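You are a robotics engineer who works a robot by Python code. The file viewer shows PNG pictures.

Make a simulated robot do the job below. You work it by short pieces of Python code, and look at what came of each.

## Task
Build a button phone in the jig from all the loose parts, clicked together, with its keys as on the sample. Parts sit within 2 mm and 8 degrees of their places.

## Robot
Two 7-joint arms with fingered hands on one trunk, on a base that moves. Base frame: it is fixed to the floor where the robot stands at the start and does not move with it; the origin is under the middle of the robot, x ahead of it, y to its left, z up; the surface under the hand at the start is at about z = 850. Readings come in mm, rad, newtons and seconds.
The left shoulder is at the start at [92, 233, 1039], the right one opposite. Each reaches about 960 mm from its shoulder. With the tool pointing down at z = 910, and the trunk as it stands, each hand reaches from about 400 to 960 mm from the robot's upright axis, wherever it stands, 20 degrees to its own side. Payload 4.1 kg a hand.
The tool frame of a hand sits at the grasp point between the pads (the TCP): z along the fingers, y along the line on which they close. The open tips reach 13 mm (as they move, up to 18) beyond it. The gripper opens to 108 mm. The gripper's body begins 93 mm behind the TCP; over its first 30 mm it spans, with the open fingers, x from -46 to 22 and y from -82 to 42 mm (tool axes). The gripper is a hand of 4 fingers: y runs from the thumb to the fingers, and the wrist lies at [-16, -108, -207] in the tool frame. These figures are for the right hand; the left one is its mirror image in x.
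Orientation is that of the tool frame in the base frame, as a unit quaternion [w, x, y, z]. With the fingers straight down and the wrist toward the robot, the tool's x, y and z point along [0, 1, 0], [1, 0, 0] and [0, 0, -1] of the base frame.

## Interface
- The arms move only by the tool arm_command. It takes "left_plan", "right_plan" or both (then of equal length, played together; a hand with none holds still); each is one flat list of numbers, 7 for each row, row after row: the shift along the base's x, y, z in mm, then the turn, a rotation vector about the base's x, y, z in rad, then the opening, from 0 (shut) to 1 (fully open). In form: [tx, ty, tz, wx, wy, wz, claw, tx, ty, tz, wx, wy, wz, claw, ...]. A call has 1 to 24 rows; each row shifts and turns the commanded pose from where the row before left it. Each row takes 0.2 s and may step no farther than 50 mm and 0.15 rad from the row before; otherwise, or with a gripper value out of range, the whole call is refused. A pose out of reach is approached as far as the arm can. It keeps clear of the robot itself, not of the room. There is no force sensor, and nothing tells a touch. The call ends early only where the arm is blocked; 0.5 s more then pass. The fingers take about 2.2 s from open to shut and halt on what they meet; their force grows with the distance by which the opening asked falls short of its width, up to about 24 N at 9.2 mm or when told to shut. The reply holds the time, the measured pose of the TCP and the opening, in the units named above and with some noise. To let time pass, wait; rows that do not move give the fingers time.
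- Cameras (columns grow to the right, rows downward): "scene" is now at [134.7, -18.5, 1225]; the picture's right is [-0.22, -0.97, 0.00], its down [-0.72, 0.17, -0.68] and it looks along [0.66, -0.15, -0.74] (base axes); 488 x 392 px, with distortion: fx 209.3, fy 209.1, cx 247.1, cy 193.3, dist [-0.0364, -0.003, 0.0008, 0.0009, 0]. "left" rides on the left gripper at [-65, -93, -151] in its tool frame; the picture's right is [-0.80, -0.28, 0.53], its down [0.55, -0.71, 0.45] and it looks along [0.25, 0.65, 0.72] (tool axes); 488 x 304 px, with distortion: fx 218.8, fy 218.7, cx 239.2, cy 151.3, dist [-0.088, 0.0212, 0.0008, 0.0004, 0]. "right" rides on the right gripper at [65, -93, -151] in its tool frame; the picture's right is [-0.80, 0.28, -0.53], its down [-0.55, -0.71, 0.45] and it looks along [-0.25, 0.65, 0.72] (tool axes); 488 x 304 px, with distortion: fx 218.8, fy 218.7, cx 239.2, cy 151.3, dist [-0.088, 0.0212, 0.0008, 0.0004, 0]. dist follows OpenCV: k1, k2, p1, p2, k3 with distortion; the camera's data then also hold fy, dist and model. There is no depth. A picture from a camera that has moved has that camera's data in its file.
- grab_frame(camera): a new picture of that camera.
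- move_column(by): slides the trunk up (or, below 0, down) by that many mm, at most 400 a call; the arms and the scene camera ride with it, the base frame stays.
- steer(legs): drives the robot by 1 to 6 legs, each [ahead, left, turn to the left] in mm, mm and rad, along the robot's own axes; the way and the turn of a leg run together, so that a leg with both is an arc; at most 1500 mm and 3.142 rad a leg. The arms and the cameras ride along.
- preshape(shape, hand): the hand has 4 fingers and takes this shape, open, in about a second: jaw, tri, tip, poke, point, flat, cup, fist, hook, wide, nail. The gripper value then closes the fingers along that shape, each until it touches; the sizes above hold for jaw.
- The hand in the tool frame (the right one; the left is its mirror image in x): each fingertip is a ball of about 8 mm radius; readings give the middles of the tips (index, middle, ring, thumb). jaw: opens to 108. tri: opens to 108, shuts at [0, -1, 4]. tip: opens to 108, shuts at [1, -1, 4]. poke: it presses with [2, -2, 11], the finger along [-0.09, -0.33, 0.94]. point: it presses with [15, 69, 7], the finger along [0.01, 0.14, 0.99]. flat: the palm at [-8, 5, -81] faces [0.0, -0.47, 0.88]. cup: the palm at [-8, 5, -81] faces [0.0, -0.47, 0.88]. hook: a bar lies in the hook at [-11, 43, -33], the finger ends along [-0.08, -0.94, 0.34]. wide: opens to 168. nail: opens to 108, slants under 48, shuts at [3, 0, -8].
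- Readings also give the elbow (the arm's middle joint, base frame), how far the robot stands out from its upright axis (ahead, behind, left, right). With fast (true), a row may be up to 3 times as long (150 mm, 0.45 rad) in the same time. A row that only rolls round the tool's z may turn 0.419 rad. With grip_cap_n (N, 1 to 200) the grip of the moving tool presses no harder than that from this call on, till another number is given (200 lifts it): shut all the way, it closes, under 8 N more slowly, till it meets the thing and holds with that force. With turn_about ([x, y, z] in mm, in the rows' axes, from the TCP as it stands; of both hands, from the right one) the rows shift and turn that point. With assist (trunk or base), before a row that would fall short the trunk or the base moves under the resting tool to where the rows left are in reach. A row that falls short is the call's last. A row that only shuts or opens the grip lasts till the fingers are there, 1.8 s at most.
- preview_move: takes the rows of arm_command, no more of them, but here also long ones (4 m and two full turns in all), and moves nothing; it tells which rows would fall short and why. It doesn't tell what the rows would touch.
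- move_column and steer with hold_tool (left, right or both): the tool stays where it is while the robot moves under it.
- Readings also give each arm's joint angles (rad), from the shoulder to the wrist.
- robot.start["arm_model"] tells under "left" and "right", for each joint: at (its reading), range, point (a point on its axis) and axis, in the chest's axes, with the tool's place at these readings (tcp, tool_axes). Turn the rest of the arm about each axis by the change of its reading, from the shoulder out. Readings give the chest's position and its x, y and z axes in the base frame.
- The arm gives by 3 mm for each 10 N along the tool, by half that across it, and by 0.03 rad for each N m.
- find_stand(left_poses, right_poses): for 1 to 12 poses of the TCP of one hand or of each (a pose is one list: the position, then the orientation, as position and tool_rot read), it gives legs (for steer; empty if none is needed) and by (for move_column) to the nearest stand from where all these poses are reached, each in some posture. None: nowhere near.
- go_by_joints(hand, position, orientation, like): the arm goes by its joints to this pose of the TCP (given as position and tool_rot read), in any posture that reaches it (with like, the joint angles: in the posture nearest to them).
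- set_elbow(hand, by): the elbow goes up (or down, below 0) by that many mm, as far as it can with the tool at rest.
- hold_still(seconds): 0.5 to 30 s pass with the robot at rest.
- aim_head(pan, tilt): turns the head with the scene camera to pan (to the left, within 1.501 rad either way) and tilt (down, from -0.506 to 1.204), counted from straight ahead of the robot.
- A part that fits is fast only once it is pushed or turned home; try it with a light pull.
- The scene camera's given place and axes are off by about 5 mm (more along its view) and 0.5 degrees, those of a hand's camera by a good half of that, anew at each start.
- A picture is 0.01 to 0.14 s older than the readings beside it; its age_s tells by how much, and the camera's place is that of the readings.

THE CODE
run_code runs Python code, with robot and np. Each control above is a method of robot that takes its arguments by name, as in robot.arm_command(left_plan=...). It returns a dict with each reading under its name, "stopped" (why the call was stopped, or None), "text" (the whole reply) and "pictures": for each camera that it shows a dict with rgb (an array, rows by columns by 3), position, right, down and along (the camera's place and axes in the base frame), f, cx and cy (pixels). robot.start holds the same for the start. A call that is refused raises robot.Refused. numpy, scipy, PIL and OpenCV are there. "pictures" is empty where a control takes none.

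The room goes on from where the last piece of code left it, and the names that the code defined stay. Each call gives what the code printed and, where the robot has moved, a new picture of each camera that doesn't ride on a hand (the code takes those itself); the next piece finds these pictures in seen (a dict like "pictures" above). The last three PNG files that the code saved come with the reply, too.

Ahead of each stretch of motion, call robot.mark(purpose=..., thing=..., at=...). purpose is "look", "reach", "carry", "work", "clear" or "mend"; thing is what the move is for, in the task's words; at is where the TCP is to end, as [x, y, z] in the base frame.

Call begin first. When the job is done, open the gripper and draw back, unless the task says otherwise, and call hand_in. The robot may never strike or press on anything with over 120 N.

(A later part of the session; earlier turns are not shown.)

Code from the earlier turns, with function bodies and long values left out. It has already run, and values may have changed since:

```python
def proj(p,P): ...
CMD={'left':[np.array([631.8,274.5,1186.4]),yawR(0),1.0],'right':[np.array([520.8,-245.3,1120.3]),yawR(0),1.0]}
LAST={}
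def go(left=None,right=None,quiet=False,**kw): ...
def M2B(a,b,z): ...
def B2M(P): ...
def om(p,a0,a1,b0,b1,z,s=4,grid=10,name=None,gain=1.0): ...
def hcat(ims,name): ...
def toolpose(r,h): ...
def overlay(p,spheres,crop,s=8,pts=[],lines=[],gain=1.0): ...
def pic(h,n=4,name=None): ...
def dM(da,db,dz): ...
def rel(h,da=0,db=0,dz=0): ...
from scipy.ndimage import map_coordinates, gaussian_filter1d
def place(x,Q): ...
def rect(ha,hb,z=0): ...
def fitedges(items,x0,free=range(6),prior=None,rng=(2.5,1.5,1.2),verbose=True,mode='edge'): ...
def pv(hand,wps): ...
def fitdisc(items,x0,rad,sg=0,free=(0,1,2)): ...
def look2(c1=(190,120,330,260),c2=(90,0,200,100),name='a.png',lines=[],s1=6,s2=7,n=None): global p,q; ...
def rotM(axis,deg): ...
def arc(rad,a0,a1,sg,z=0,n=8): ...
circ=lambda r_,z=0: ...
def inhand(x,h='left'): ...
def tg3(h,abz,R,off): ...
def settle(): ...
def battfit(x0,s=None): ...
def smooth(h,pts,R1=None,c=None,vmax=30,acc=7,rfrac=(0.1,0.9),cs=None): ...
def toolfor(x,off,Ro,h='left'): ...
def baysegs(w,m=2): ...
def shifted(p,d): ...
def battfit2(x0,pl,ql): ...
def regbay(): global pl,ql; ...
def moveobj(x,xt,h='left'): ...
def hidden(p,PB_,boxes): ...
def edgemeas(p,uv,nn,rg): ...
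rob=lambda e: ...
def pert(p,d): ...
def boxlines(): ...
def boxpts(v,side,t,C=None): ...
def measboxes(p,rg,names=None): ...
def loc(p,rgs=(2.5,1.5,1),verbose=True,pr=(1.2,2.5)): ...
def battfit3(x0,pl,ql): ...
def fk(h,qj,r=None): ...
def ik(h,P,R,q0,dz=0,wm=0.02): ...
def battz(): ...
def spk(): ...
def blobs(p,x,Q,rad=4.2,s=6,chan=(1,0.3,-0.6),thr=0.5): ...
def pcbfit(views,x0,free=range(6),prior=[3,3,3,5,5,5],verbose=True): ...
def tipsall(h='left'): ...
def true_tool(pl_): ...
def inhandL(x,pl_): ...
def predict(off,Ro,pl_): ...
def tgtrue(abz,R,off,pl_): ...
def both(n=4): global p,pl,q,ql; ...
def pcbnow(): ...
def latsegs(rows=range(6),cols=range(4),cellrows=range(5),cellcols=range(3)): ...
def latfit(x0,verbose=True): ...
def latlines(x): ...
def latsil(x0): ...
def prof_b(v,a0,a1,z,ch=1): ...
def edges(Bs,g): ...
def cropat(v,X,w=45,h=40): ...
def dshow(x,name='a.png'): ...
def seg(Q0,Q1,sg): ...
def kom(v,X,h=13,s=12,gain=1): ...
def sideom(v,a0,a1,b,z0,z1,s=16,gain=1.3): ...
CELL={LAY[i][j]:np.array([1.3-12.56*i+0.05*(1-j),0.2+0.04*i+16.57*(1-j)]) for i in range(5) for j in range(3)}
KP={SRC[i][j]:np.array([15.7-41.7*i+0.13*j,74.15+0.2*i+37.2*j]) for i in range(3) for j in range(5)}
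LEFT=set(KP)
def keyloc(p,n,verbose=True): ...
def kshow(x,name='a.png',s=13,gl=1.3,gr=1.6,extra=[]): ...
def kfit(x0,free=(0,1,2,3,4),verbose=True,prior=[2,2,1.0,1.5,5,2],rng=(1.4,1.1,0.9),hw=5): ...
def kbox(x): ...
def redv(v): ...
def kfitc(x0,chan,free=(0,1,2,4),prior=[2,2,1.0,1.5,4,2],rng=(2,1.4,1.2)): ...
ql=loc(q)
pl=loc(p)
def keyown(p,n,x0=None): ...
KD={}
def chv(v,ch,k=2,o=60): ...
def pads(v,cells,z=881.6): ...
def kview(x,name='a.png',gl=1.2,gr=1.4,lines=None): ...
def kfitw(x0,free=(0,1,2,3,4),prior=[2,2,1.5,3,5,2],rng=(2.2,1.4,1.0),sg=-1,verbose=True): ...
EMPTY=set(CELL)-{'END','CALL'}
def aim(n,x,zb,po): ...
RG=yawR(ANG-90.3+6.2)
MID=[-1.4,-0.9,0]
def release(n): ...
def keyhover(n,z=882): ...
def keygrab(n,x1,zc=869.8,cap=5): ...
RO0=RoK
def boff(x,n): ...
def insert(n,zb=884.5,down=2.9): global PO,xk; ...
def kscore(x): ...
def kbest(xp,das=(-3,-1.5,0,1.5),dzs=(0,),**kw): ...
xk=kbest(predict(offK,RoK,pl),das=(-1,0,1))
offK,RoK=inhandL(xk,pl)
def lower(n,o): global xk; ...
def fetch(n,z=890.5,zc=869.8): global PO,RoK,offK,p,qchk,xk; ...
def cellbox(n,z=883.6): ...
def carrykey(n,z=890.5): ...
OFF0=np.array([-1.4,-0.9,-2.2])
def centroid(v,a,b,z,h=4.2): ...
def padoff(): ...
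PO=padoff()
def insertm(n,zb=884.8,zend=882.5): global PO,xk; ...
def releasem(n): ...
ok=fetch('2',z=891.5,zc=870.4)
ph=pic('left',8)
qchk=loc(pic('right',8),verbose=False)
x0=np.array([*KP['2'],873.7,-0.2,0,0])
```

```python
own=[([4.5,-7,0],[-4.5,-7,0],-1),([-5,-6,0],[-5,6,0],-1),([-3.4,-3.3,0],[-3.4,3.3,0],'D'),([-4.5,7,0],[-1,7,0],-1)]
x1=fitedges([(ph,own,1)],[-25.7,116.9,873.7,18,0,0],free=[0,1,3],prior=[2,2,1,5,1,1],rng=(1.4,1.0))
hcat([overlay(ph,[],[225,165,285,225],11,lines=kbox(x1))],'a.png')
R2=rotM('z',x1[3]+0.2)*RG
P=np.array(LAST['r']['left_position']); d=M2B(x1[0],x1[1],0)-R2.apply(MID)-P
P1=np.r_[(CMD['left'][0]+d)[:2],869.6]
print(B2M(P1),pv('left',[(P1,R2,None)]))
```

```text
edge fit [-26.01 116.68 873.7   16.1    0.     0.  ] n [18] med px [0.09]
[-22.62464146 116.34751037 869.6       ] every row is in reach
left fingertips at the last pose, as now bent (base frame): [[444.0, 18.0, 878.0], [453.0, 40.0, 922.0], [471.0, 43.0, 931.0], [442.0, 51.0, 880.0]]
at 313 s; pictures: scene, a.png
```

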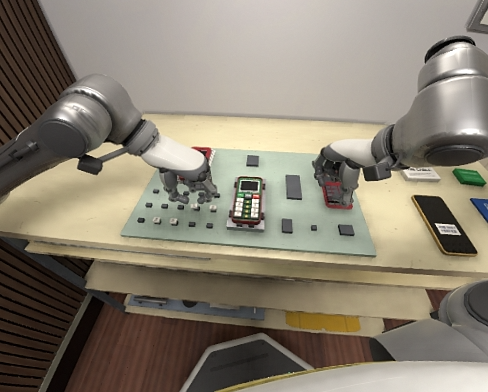

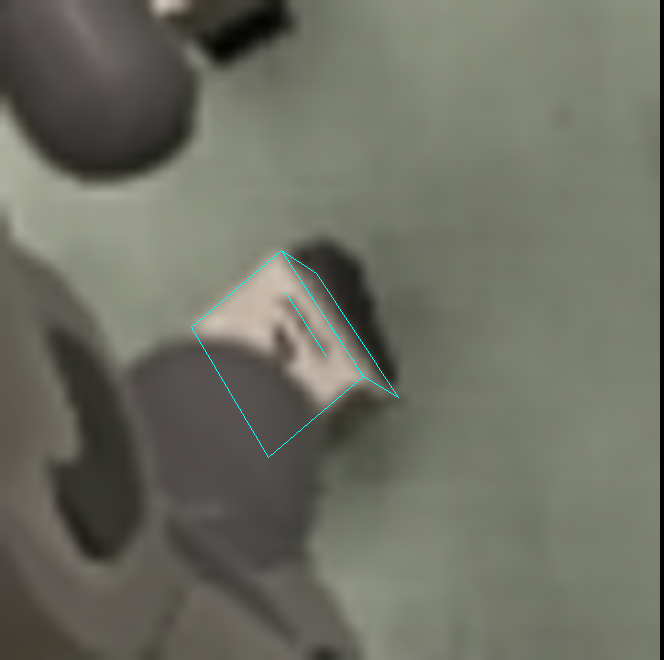

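```python
P1=P1+dM(0,-0.7,0)
go(left=[(P1+[0,0,9],R2,16/108,8),(P1+[0,0,4],None,None,8),(P1,None,None,2)])
p0=pic('left',6)
x2=fitedges([(p0,own[:3],1)],x1,free=[0,1],prior=[2,2,1,5,1,1],rng=(1.8,1.0))
Pt,Rt=toolpose(LAST['r'],'left');print(Rt.inv().apply(M2B(*x2[:3])-Pt))
hcat([overlay(p0,[],[225,165,275,215],11,lines=kbox(x2))],'a.png')
```

```text
left t 314.0 pos [444.4, 34.0, 870.5] err [-1.   1.3  0.9] rot err [ 0.     0.    -0.002] open 15.9 tips [-1.9, 16.1, -6.7] [-0.7, -15.0, -8.9] stopped None
edge fit [-25.66 117.54 873.7   16.1    0.     0.  ] n [16] med px [0.1]
[-1.25645634 -1.56623619 -3.2       ]
at 314 s; pictures: scene, a.png
```

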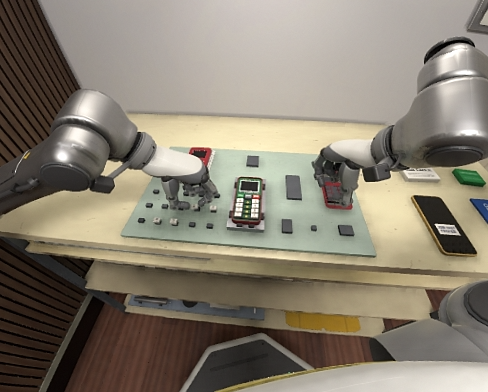

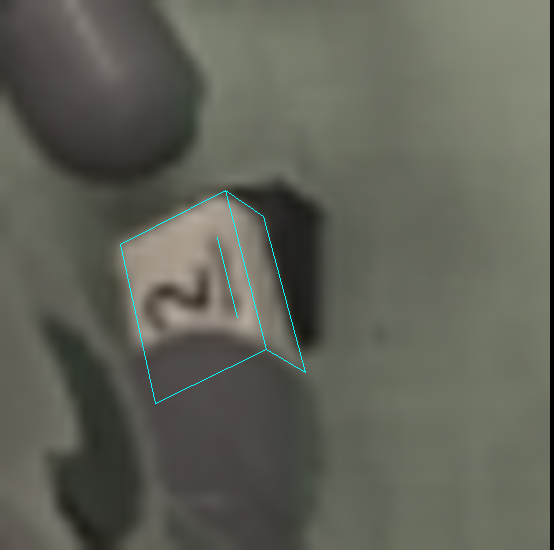

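```python
def hoverfit(n):
    global xk,PO,offK,RoK
    both(8); xk=kbest(predict(OFF0,RO0,pl),dzs=(0,0.8)); offK,RoK=inhandL(xk,pl); PO=padoff()
    print('in hand',np.round(offK,2),'pads',np.round(PO,2),'bottom off',np.round(boff(xk,n),2),'score',int(kscore(xk))); kview(xk)
r=go(left=[(None,None,0),(None,None,0)],grip_cap_n=5)
if 3<r['left_opening']<9:
    robot.mark(purpose='carry',thing='key 2',at=M2B(CELL['2'][0]+1,CELL['2'][1]-1,886).tolist())
    r=go(left=[(rel('left',0,0,4),None,None,4),(rel('left',0,0,12),None,None,8)])
    if r['left_opening']>2.2:
        LEFT.discard('2');carrykey('2',891.5);hoverfit('2')
```

```text
left t 315.5 pos [444.4, 33.9, 870.8] err [-1.   1.2  1.2] rot err [ 0.     0.    -0.002] open 4.7 tips [-3.1, 12.9, -6.3] [-1.0, -11.4, -8.1] stopped None
left t 316.4 pos [445.1, 34.2, 883.3] err [-0.3  1.5  1.7] rot err [ 0.     0.    -0.002] open 5.2 tips [-3.1, 12.9, -6.3] [-1.0, -11.4, -8.1] stopped None
left t 318.6 pos [421.8, -80.6, 891.0] err [-2.   0.9  0.5] rot err [-0.002  0.    -0.002] open 5.2 tips [-3.1, 12.9, -6.3] [-1.0, -11.4, -8.1] stopped None
fits [(1503, [-10.9, 0.9, 893.5, -2.5, -2.3]), (1503, [-10.9, 0.9, 893.5, -2.4, -2.4]), (1503, [-10.9, 0.9, 893.5, -2.4, -2.3])]
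in hand [-0.35 -0.82 -2.44] pads [-0.49  0.11] bottom off [1.0900e+00 5.5000e-01 8.8754e+02] score 1503
at 319 s; pictures: scene, a.png
```

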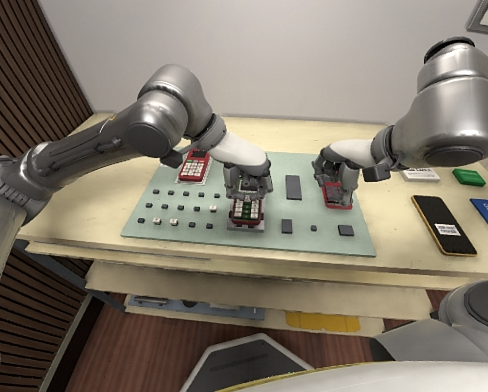

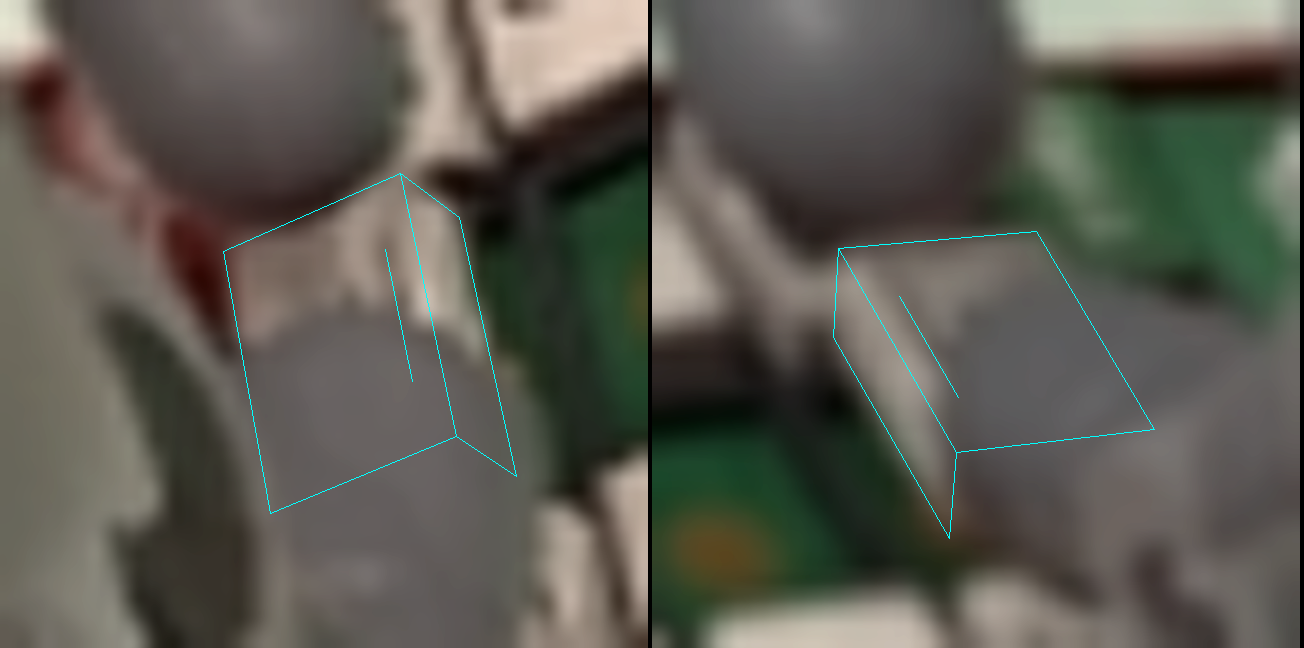

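```python
def centred(n,lim=0.6): 
    o=boff(predict(offK,RoK,pl),n)*.6+boff(xk,n)*.4; return abs(o[:2]).max()<lim and o[2]<884.0
insertm('2',zend=882.8)
kview(xk,'g.png')
if centred('2'): releasem('2')
```

```text
at the mouth: predicted [3.800e-01 1.500e-01 8.859e+02] seen [4.4000e-01 8.0000e-02 8.8585e+02] pads [-0.44  0.1 ]
left t 320.6 pos [419.5, -81.9, 887.5] err [-2.8 -0.1  2.8] rot err [ 0.     0.002 -0.004] open 4.8 tips [-3.0, 11.3, -6.8] [-0.7, -13.4, -8.4] stopped None
lowered: predicted [-1.9000e-01 -1.4000e-01  8.8379e+02] seen [-0.0000e+00  2.0000e-01  8.8358e+02]
left t 323.0 pos [421.1, -81.6, 896.8] err [-1.2  0.2  1.1] rot err [ 0.     0.    -0.002] open 9.1 tips [-2.9, 13.4, -7.0] [-1.8, -14.0, -8.2] stopped None
at 323 s; pictures: scene, g.png, a.png
```

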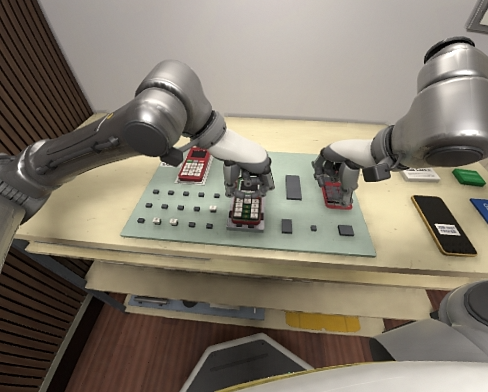

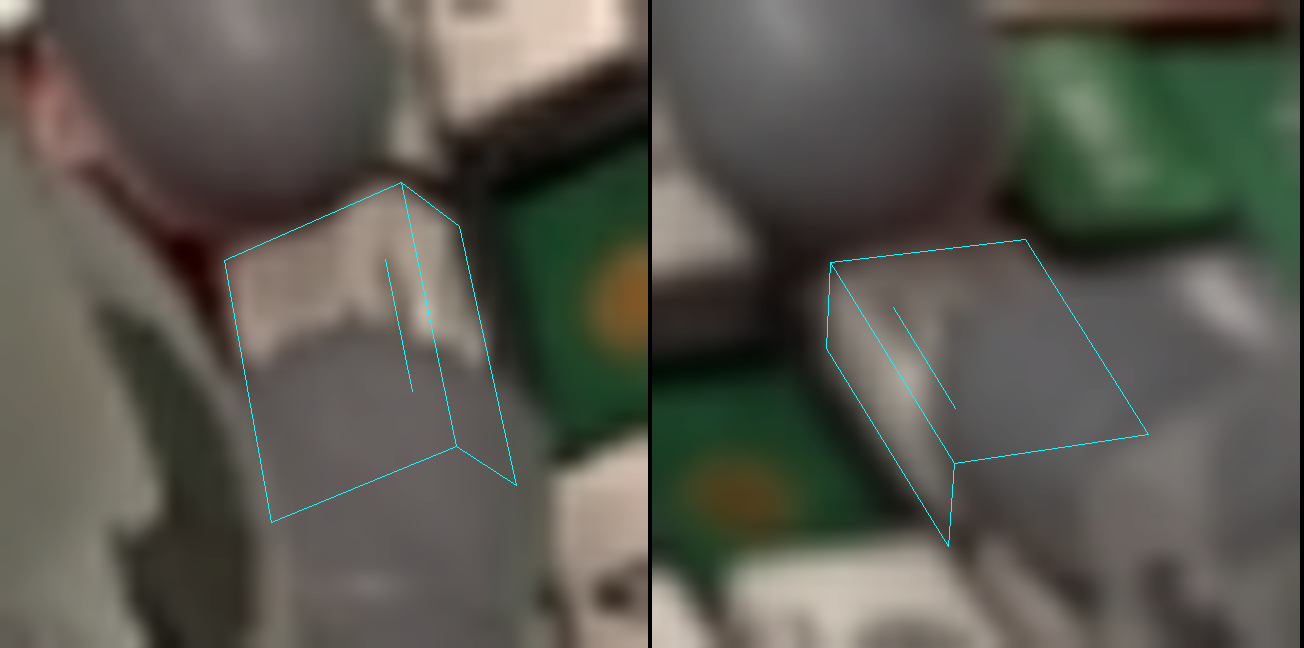

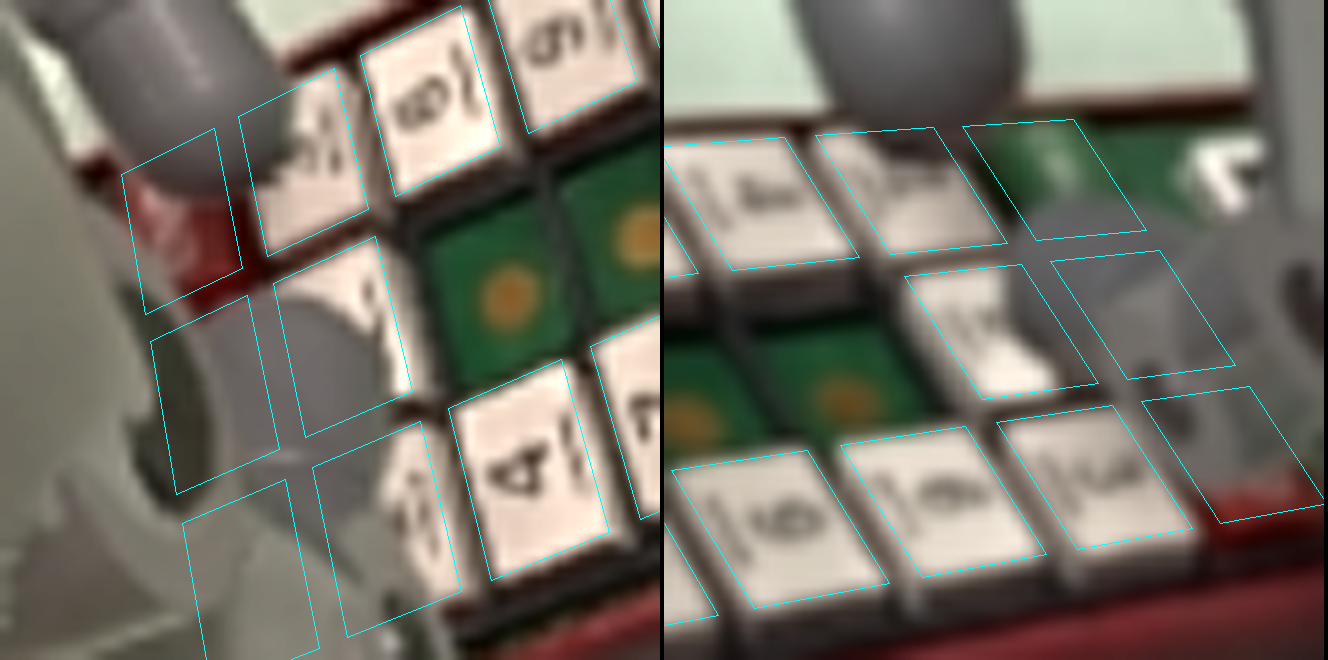

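```python
def keygrab(n,x1,zc=869.8,cap=5):
    P=np.array(LAST['r']['left_position']); d=M2B(x1[0],x1[1],0)-RG.apply(MID)-P
    P1=np.r_[(CMD['left'][0]+d)[:2],zc]
    r0=go(left=[(P1+[0,0,4],None,None,8),(P1,None,None,2)])
    z=r0['left_position'][2]
    if z>871.6: r0=go(left=[(rel('left',0,0,871.1-z),None,None)])
    p0=pic('left',4)
    go(left=[(None,None,0),(None,None,0)],grip_cap_n=cap,quiet=True)
    p1=pic('left',4); r1=LAST['r']; T=np.array(r1['left_fingertips'])
    if not(2.5<r1['left_opening']<9 and T[0,1]-T[3,1]>20): return 0
    robot.mark(purpose='carry',thing='key '+n,at=M2B(CELL[n][0]+1.5,CELL[n][1]-1,887).tolist())
    go(left=[(rel('left',0,0,4),None,None,4),(rel('left',0,0,12),None,None,8)])
    p2=pic('left',4); r2=LAST['r']
    KD[n]=dict(p0=p0,p1=p1,p2=p2,r0=r0,r1=r1,r2=r2)
    hcat([overlay(v,[],[228,170,262,204],9,gain=1.3) for v in(p0,p1,p2)],'g.png')
    return r2['left_opening']
OFF0=np.array([-1.2,-0.9,-2.5])
ok=fetch('5',z=891.5,zc=869.8);print(ok)
if ok: kview(xk)
```

```text
left t 325.1 pos [414.9, 77.4, 882.4] err [-0.2  0.6  1.4] rot err [-0.004  0.     0.002] open 11.7 tips [-3.0, 15.6, -7.7] [-0.4, -14.4, -7.1] stopped None
edge fit [-6.7080e+01  1.4925e+02  8.7370e+02 -2.0000e-01  0.0000e+00  0.0000e+00] n [6] med px [0.05]
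left t 326.2 pos [414.5, 77.1, 871.3] err [0.  0.7 1.5] rot err [-0.002 -0.002  0.   ] open 11.7 tips [-3.0, 15.6, -7.7] [-0.4, -14.4, -7.1] stopped None
left t 328.4 pos [413.6, 77.9, 883.3] err [-0.9  1.5  1.5] rot err [-0.004 -0.002  0.   ] open 5.6 tips [-2.1, 11.9, -7.2] [-1.8, -12.4, -8.1] stopped None
left t 330.6 pos [411.2, -78.1, 892.1] err [-0.7 -0.3  1.6] rot err [-0.002  0.     0.   ] open 5.6 tips [-2.1, 11.9, -7.2] [-1.8, -12.4, -8.1] stopped None
fits [(1517, [-23.4, 0.0, 894.7, -2.2, -3.9]), (1513, [-23.4, 0.0, 894.8, -2.1, -4.0]), (1509, [-23.4, 0.0, 894.8, -2.0, -3.7])]
in hand [-1.3  -0.55 -3.17] pads [-0.42  0.13] bottom off [ 1.2200e+00 -4.0000e-01  8.8874e+02] score 1517
True
at 331 s; pictures: scene, c.png, g.png, a.png
```

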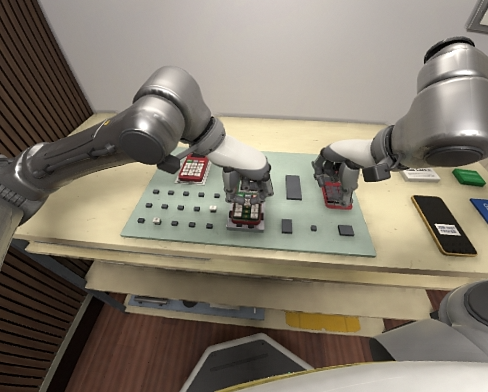

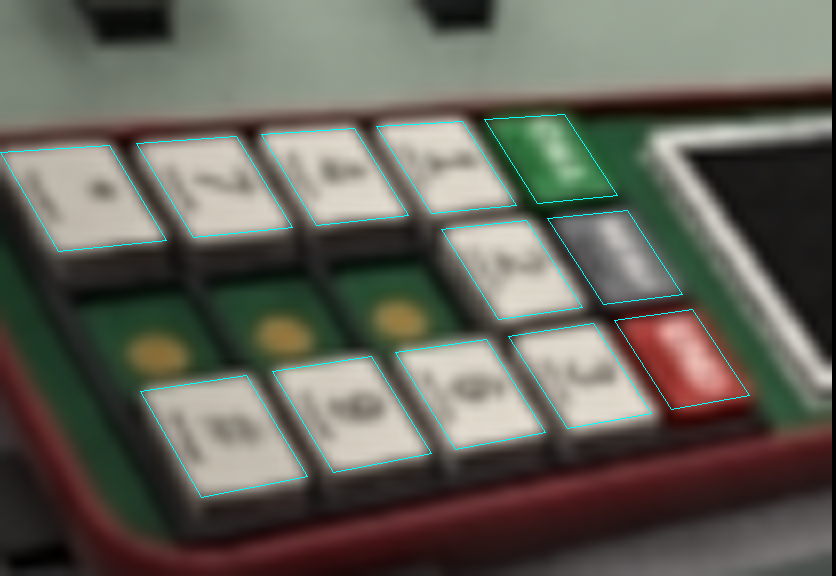

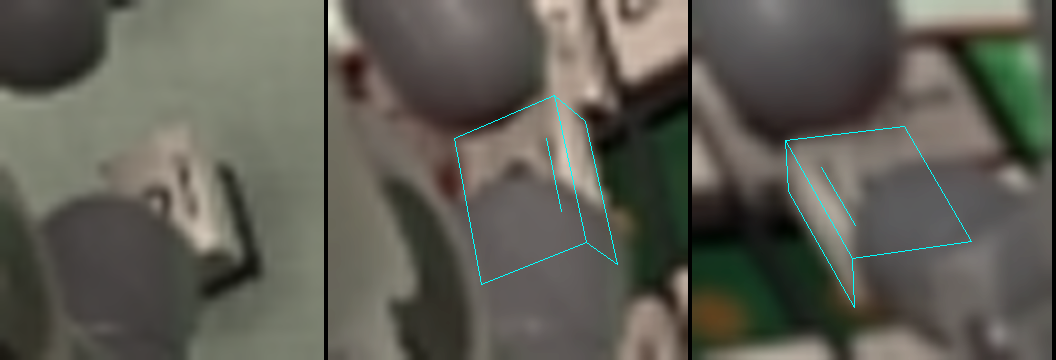

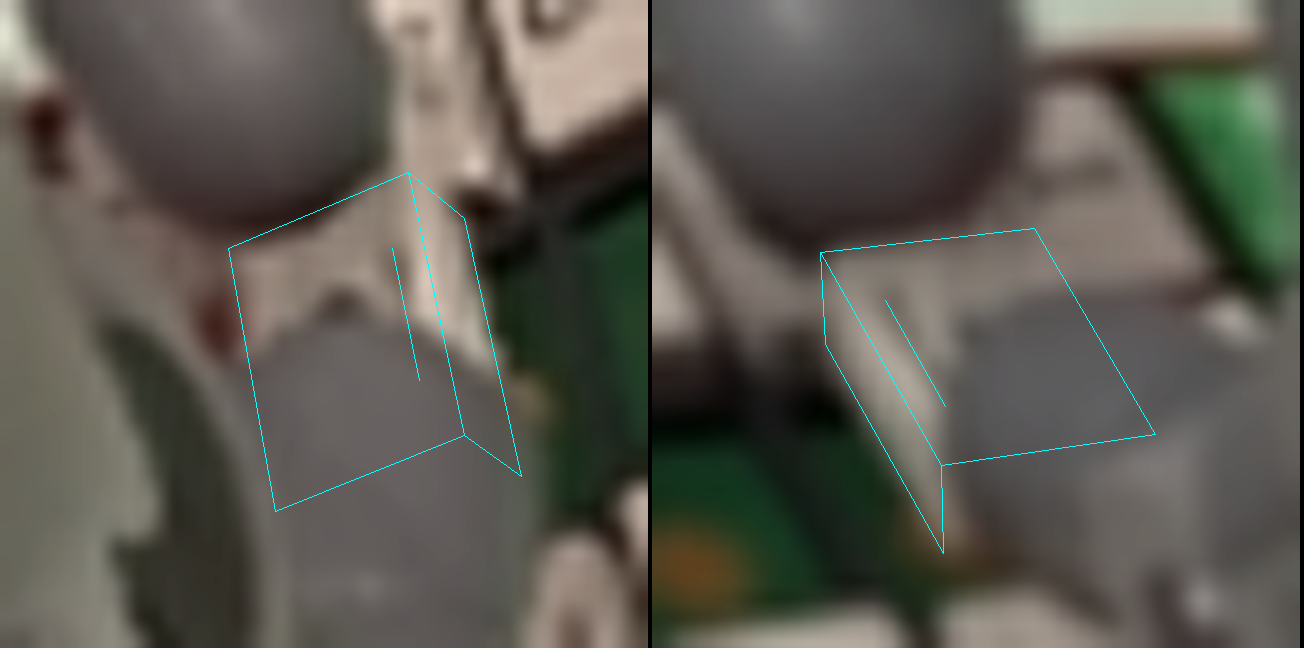

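```python
def centred(n,lim=0.5): 
    o=boff(predict(offK,RoK,pl),n)*.6+boff(xk,n)*.4; print('off',np.round(o,2)); return abs(o[:2]).max()<lim and o[2]<884.9
insertm('5',zb=885.4,zend=883.5)
kview(xk,'g.png')
if centred('5'): releasem('5')
```

```text
at the mouth: predicted [1.5000e-01 4.6000e-01 8.8541e+02] seen [1.3000e-01 5.0000e-01 8.8541e+02] pads [-0.44  0.11]
left t 332.8 pos [409.5, -76.1, 887.6] err [-1.1  1.2  2.4] rot err [-0.002  0.    -0.004] open 5.1 tips [-2.1, 11.9, -7.2] [-0.3, -12.2, -8.2] stopped None
lowered: predicted [-4.3000e-01  7.0000e-02  8.8453e+02] seen [-4.6000e-01  3.1000e-01  8.8446e+02]
off [-4.400e-01  1.700e-01  8.845e+02]
left t 334.7 pos [410.1, -77.6, 897.5] err [-0.5 -0.3  1.3] rot err [-0.002  0.    -0.004] open 11.5 tips [-3.3, 12.9, -8.2] [-1.7, -13.8, -8.6] stopped None
at 335 s; pictures: scene, g.png, a.png
```

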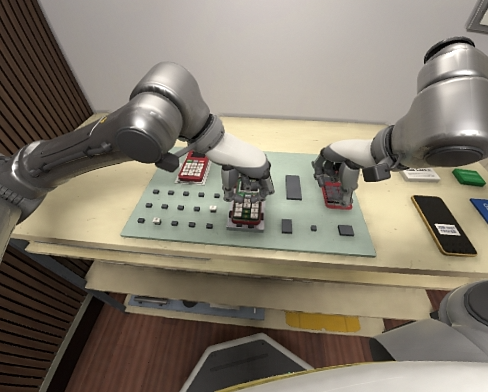

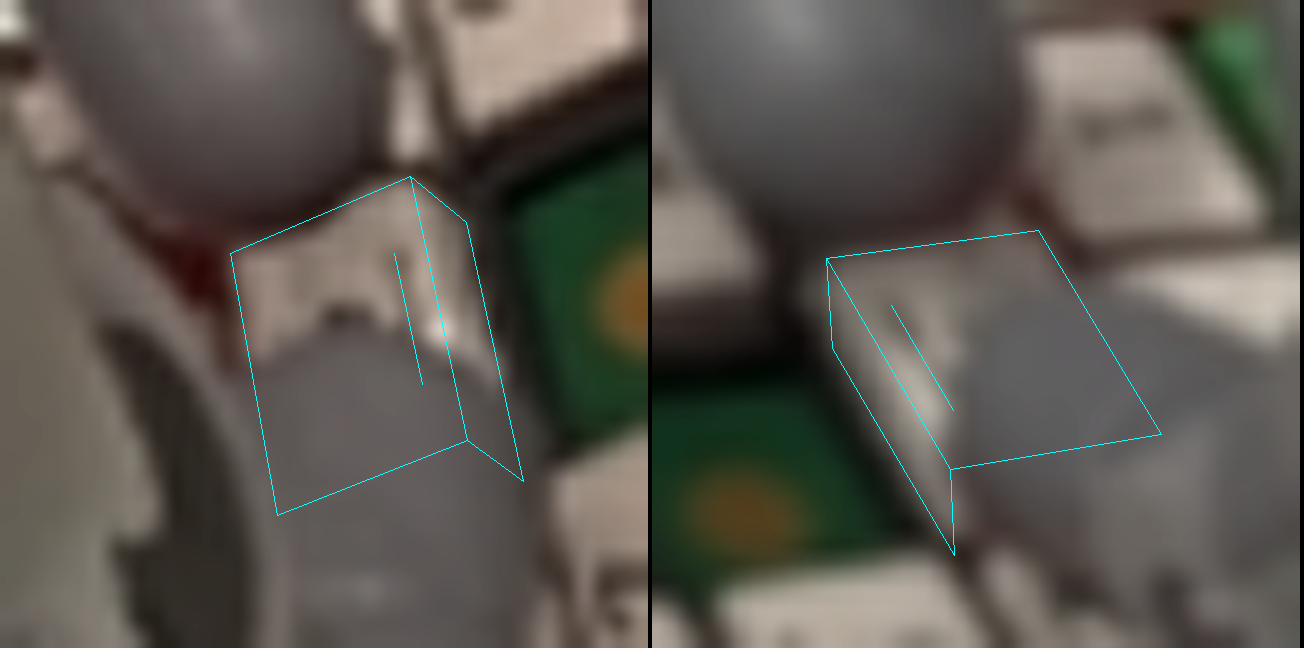

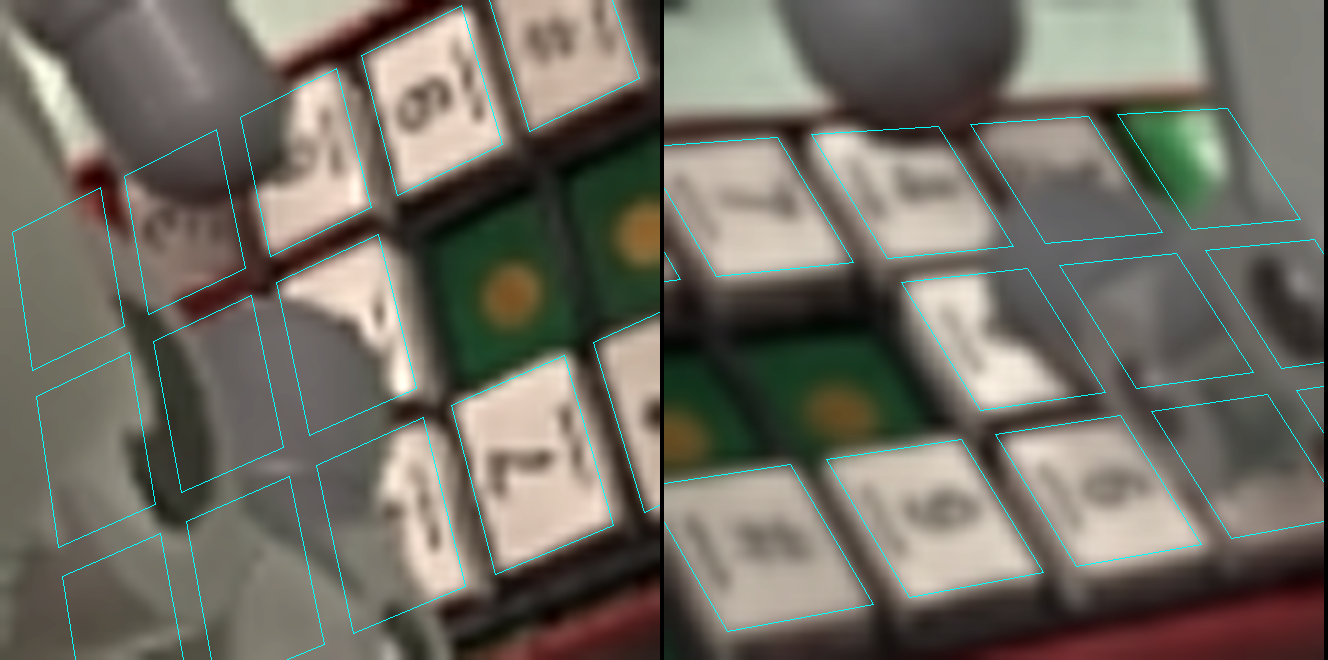

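```python
ok=fetch('8',z=891.5,zc=870.0);print(ok)
if ok: kview(xk)
```

```text
left t 337.2 pos [425.4, 114.9, 882.7] err [-1.   2.6  1.7] rot err [ 0.002 -0.002 -0.004] open 14.3 tips [-3.1, 13.8, -8.7] [-0.3, -16.2, -9.2] stopped None
edge fit [-6.6100e+01  1.8622e+02  8.7370e+02 -2.0000e-01  0.0000e+00  0.0000e+00] n [9] med px [0.06]
left t 338.1 pos [425.2, 109.2, 871.4] err [-1.5 -0.3  1.4] rot err [ 0.002 -0.002 -0.004] open 14.3 tips [-3.1, 13.8, -8.7] [-0.3, -16.2, -9.2] stopped None
left t 340.3 pos [425.6, 111.0, 884.3] err [-1.1  1.5  2.3] rot err [ 0.002 -0.002 -0.004] open 0.0 tips [-2.7, 7.1, -7.1] [-1.7, -7.0, -7.5] stopped None
odd grip 0.0
False
at 340 s; pictures: scene, c.png, g.png
```

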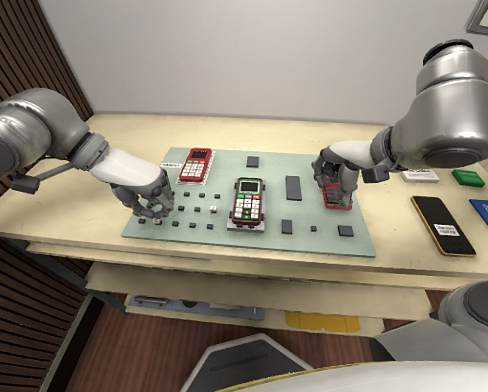

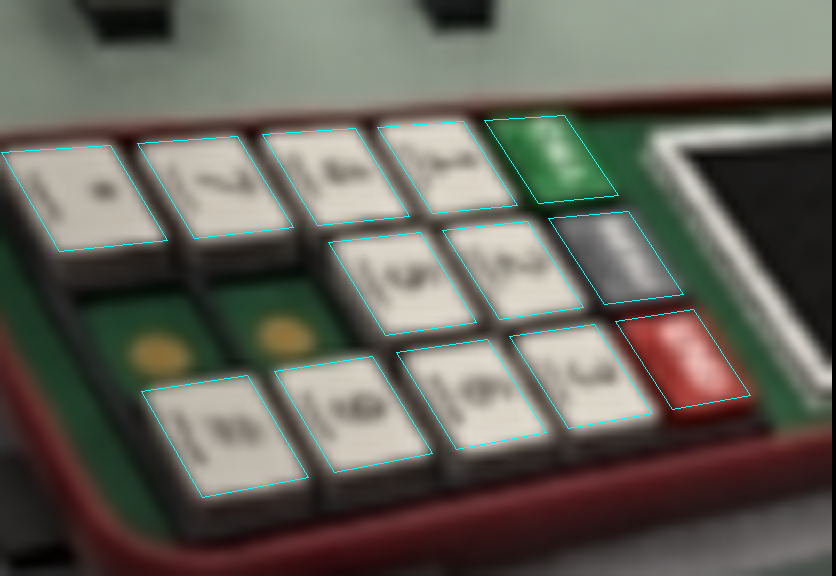

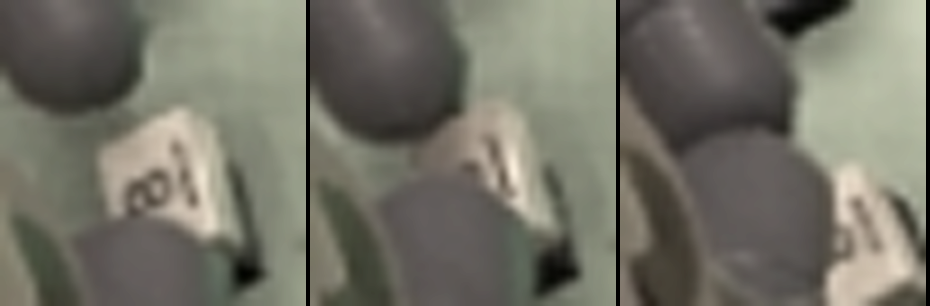

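```python
robot.mark(purpose='mend',thing='key 8',at=M2B(-66,185,871).tolist())
go(left=[(rel('left',-1.5,0,-2),None,17/108),(None,None,None),(None,None,None)],grip_cap_n=30)
ph=pic('left',8)
own=[([4.5,-7,0],[-4.5,-7,0],-1),([-5,-6,0],[-5,6,0],-1),([-3.4,-3.3,0],[-3.4,3.3,0],'D'),([5,-2,0],[5,-6,0],-1)]
x1=fitedges([(ph,own,1)],[-67.6,185,873.7,0,0,0],free=[0,1,3],prior=[2,2,1,5,1,1],rng=(1.8,1.2,1.0))
hcat([overlay(ph,[],[225,165,285,225],11,lines=kbox(x1)),om(ph,-82,-52,168,202,873.7,s=16,grid=5,gain=1.2)],'a.png')
print(B2M(LAST['r']['left_position']))
```

```text
left t 341.1 pos [424.0, 112.0, 881.7] err [-1.3  2.   1.7] rot err [ 0.002 -0.002 -0.004] open 16.6 tips [-1.8, 16.6, -6.9] [-0.3, -16.4, -9.1] stopped None
edge fit [-67.79 184.98 873.7    5.06   0.     0.  ] n [8] med px [0.05]
[-66.81924642 184.81489427 881.7       ]
at 341 s; pictures: scene, a.png
```

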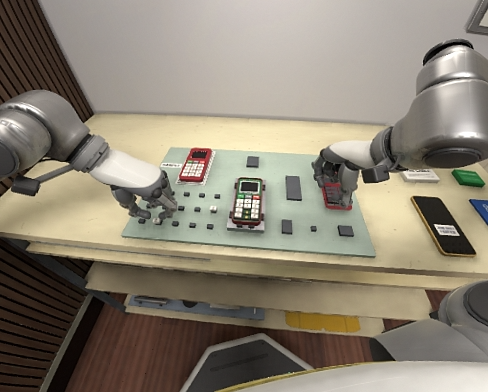

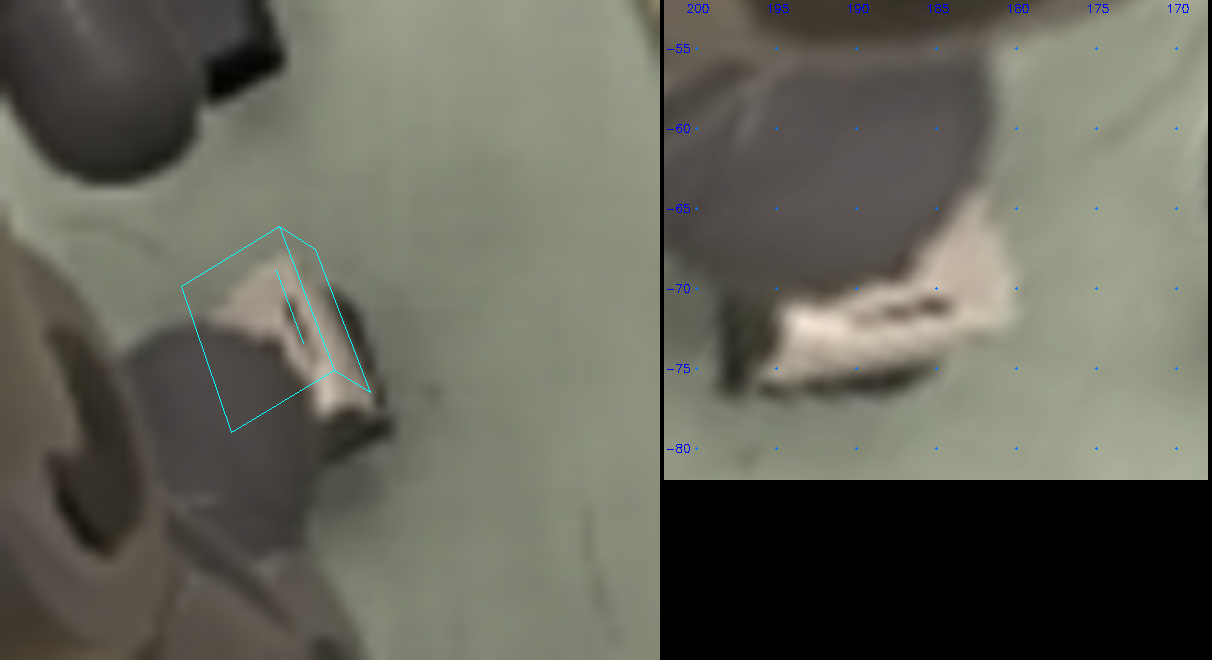

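```python
x1=fitedges([(ph,own[:3],1)],[-68.15,187.7,873.7,10,0,0],free=[0,1,3],prior=[1,1,1,3,1,1],rng=(1.0,))
R2=rotM('z',x1[3]+0.2)*RG
P=np.array(LAST['r']['left_position']); d=M2B(x1[0],x1[1],0)-R2.apply(MID)-P
P1=np.r_[(CMD['left'][0]+d)[:2],869.7]
go(left=[(P1+[0,0,8],R2,None,8),(P1+[0,0,4],None,None,8),(P1,None,None,2)])
p0=pic('left',6)
def atgrip(p0,x1):
    own=[([4.5,-7,0],[-4.5,-7,0],-1),([-3.4,-3.3,0],[-3.4,3.3,0],'D'),([5,1,0],[5,-6,0],-1)]
    best=None
    for da,db in((0,0),(1.5,0),(-1.5,0),(0,1.5),(0,-1.5)):
        x=fitedges([(p0,own,1)],np.array(x1)+[da,db,0,0,0,0],free=[0,1],prior=[2,2,1,5,1,1],rng=(1.8,1.0),verbose=False)
        g=p0['rgb'].astype(float)@np.array([1,-.6,.4]); f=lambda Q:map_coordinates(g,proj(p0,place(x,Q))[:,::-1].T,order=1).mean()
        s=f(np.linspace([4,-6,0],[-4,-6,0],8))-f(np.linspace([4,-8,0],[-4,-8,0],8))+f(np.linspace([4,-6,0],[4,0,0],6))-f(np.linspace([6,-6,0],[6,0,0],6))+f(np.linspace([-4.6,-3,0],[-4.6,3,0],6))-f(np.linspace([-3.4,-3,0],[-3.4,3,0],6))
        if best is None or s>best[0]: best=(s,x)
    Pt,Rt=toolpose(LAST['r'],'left'); o=Rt.inv().apply(M2B(*best[1][:3])-Pt); print('between the nails',np.round(o,2),'score',round(best[0])); return best[1],o
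x2,o=atgrip(p0,x1)
hcat([overlay(p0,[],[225,165,275,215],11,lines=kbox(x2))],'a.png')
```

```text
edge fit [-68.26 187.75 873.7    9.45   0.     0.  ] n [12] med px [0.15]
left t 342.4 pos [425.3, 113.3, 872.4] err [-0.9  1.1  2.7] rot err [-0.004  0.004 -0.   ] open 16.7 tips [-1.8, 16.6, -6.9] [-2.0, -17.4, -8.2] stopped None
between the nails [-0.98 -1.05 -1.3 ] score 105
at 342 s; pictures: scene, a.png
```

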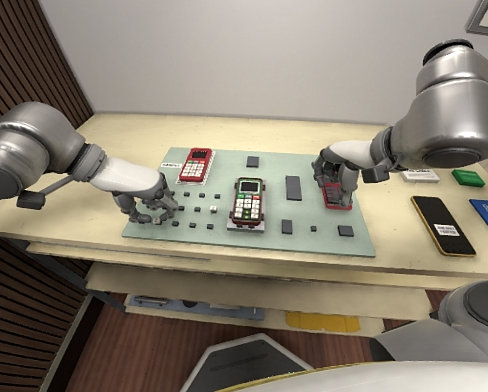

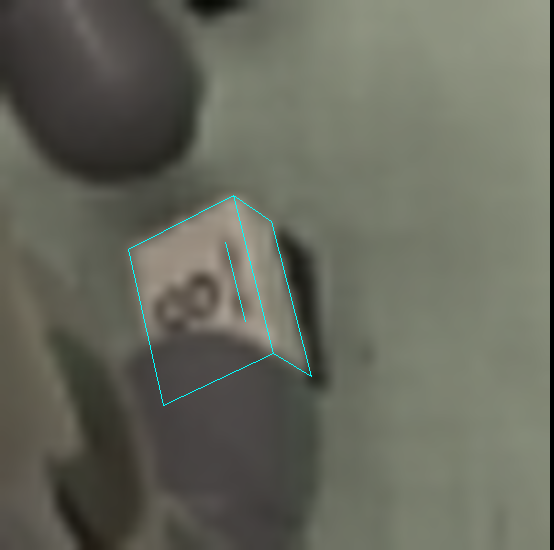

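```python
p0l=loc(p0);zt=true_tool(p0l)[0][2];print(zt)
zz=(zt+LAST['r']['left_position'][2])/2
r=go(left=[(rel('left',0,0,min(0,871.1-zz)),None,None)])
r=go(left=[(None,None,0),(None,None,0)],grip_cap_n=5)
if 3<r['left_opening']<9:
    robot.mark(purpose='carry',thing='key 8',at=M2B(CELL['8'][0]+1,CELL['8'][1]-1,887).tolist())
    r=go(left=[(rel('left',0,0,4),None,None,4),(rel('left',0,0,12),None,None,8)])
    if r['left_opening']>2.2:
        LEFT.discard('8');carrykey('8',891.5);hoverfit('8')
```

```text
left loc [-0.2, -0.4, -0.4, 0.6, 0.6, 0.2] n 128 med 0.09 shift at jig [-0.76  0.85]
871.8571179996882
left t 342.9 pos [425.5, 113.4, 870.1] err [-0.7  1.2  1.4] rot err [-0.004  0.004 -0.   ] open 16.7 tips [-1.8, 16.6, -6.9] [-2.0, -17.4, -8.2] stopped None
left t 344.4 pos [425.4, 113.4, 870.5] err [-0.8  1.2  1.8] rot err [-0.004  0.004 -0.   ] open 6.9 tips [-2.6, 12.3, -6.8] [-2.3, -12.6, -9.3] stopped None
left t 345.3 pos [425.3, 112.1, 883.3] err [-0.9 -0.1  2.6] rot err [-0.004  0.004 -0.   ] open 6.8 tips [-2.6, 12.3, -6.8] [-2.3, -12.6, -9.3] stopped None
left t 347.9 pos [398.4, -73.2, 892.8] err [-1.6  0.7  2.3] rot err [ 0.004 -0.     0.   ] open 6.8 tips [-2.6, 12.3, -6.8] [-2.3, -12.6, -9.3] stopped None
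fits [(1353, [-37.3, 1.3, 895.1, -2.8, -3.2]), (1351, [-37.3, 1.3, 895.1, -2.7, -3.2]), (1349, [-37.3, 1.3, 895.1, -2.6, -2.9])]
in hand [-1.6  -1.16 -3.16] pads [-0.4   0.02] bottom off [-2.0000e-01  9.9000e-01  8.8913e+02] score 1353
at 348 s; pictures: scene, a.png
```

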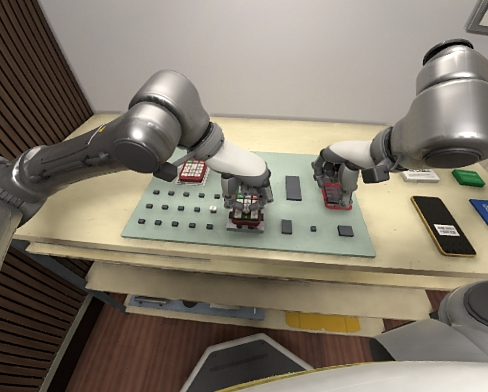

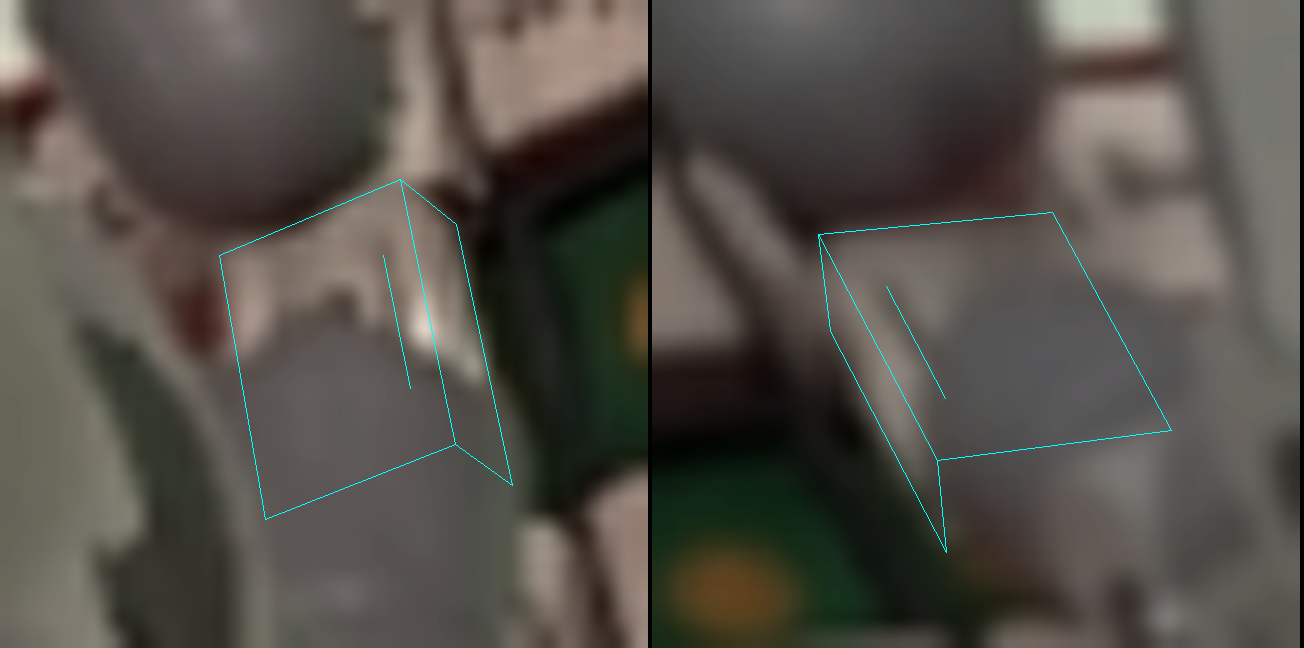

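```python
insertm('8',zb=885.4,zend=883.5)
kview(xk,'g.png')
if centred('8'): releasem('8')
```

```text
at the mouth: predicted [-1.0000e-02 -7.4000e-01  8.8578e+02] seen [-3.0000e-02 -7.8000e-01  8.8585e+02] pads [-0.31  0.04]
left t 349.7 pos [399.0, -73.8, 887.6] err [-1.1  0.5  3.1] rot err [-0.004  0.002 -0.004] open 7.1 tips [-2.6, 12.3, -6.8] [-0.9, -11.8, -8.1] stopped None
lowered: predicted [5.0000e-01 2.3000e-01 8.8415e+02] seen [4.5000e-01 2.1000e-01 8.8428e+02]
off [4.800e-01 2.200e-01 8.842e+02]
left t 351.5 pos [398.4, -73.5, 897.9] err [-1.7  0.8  2.4] rot err [-0.004  0.004 -0.004] open 10.4 tips [-3.3, 12.8, -8.1] [-0.7, -13.7, -8.4] stopped None
at 351 s; pictures: scene, g.png, a.png
```

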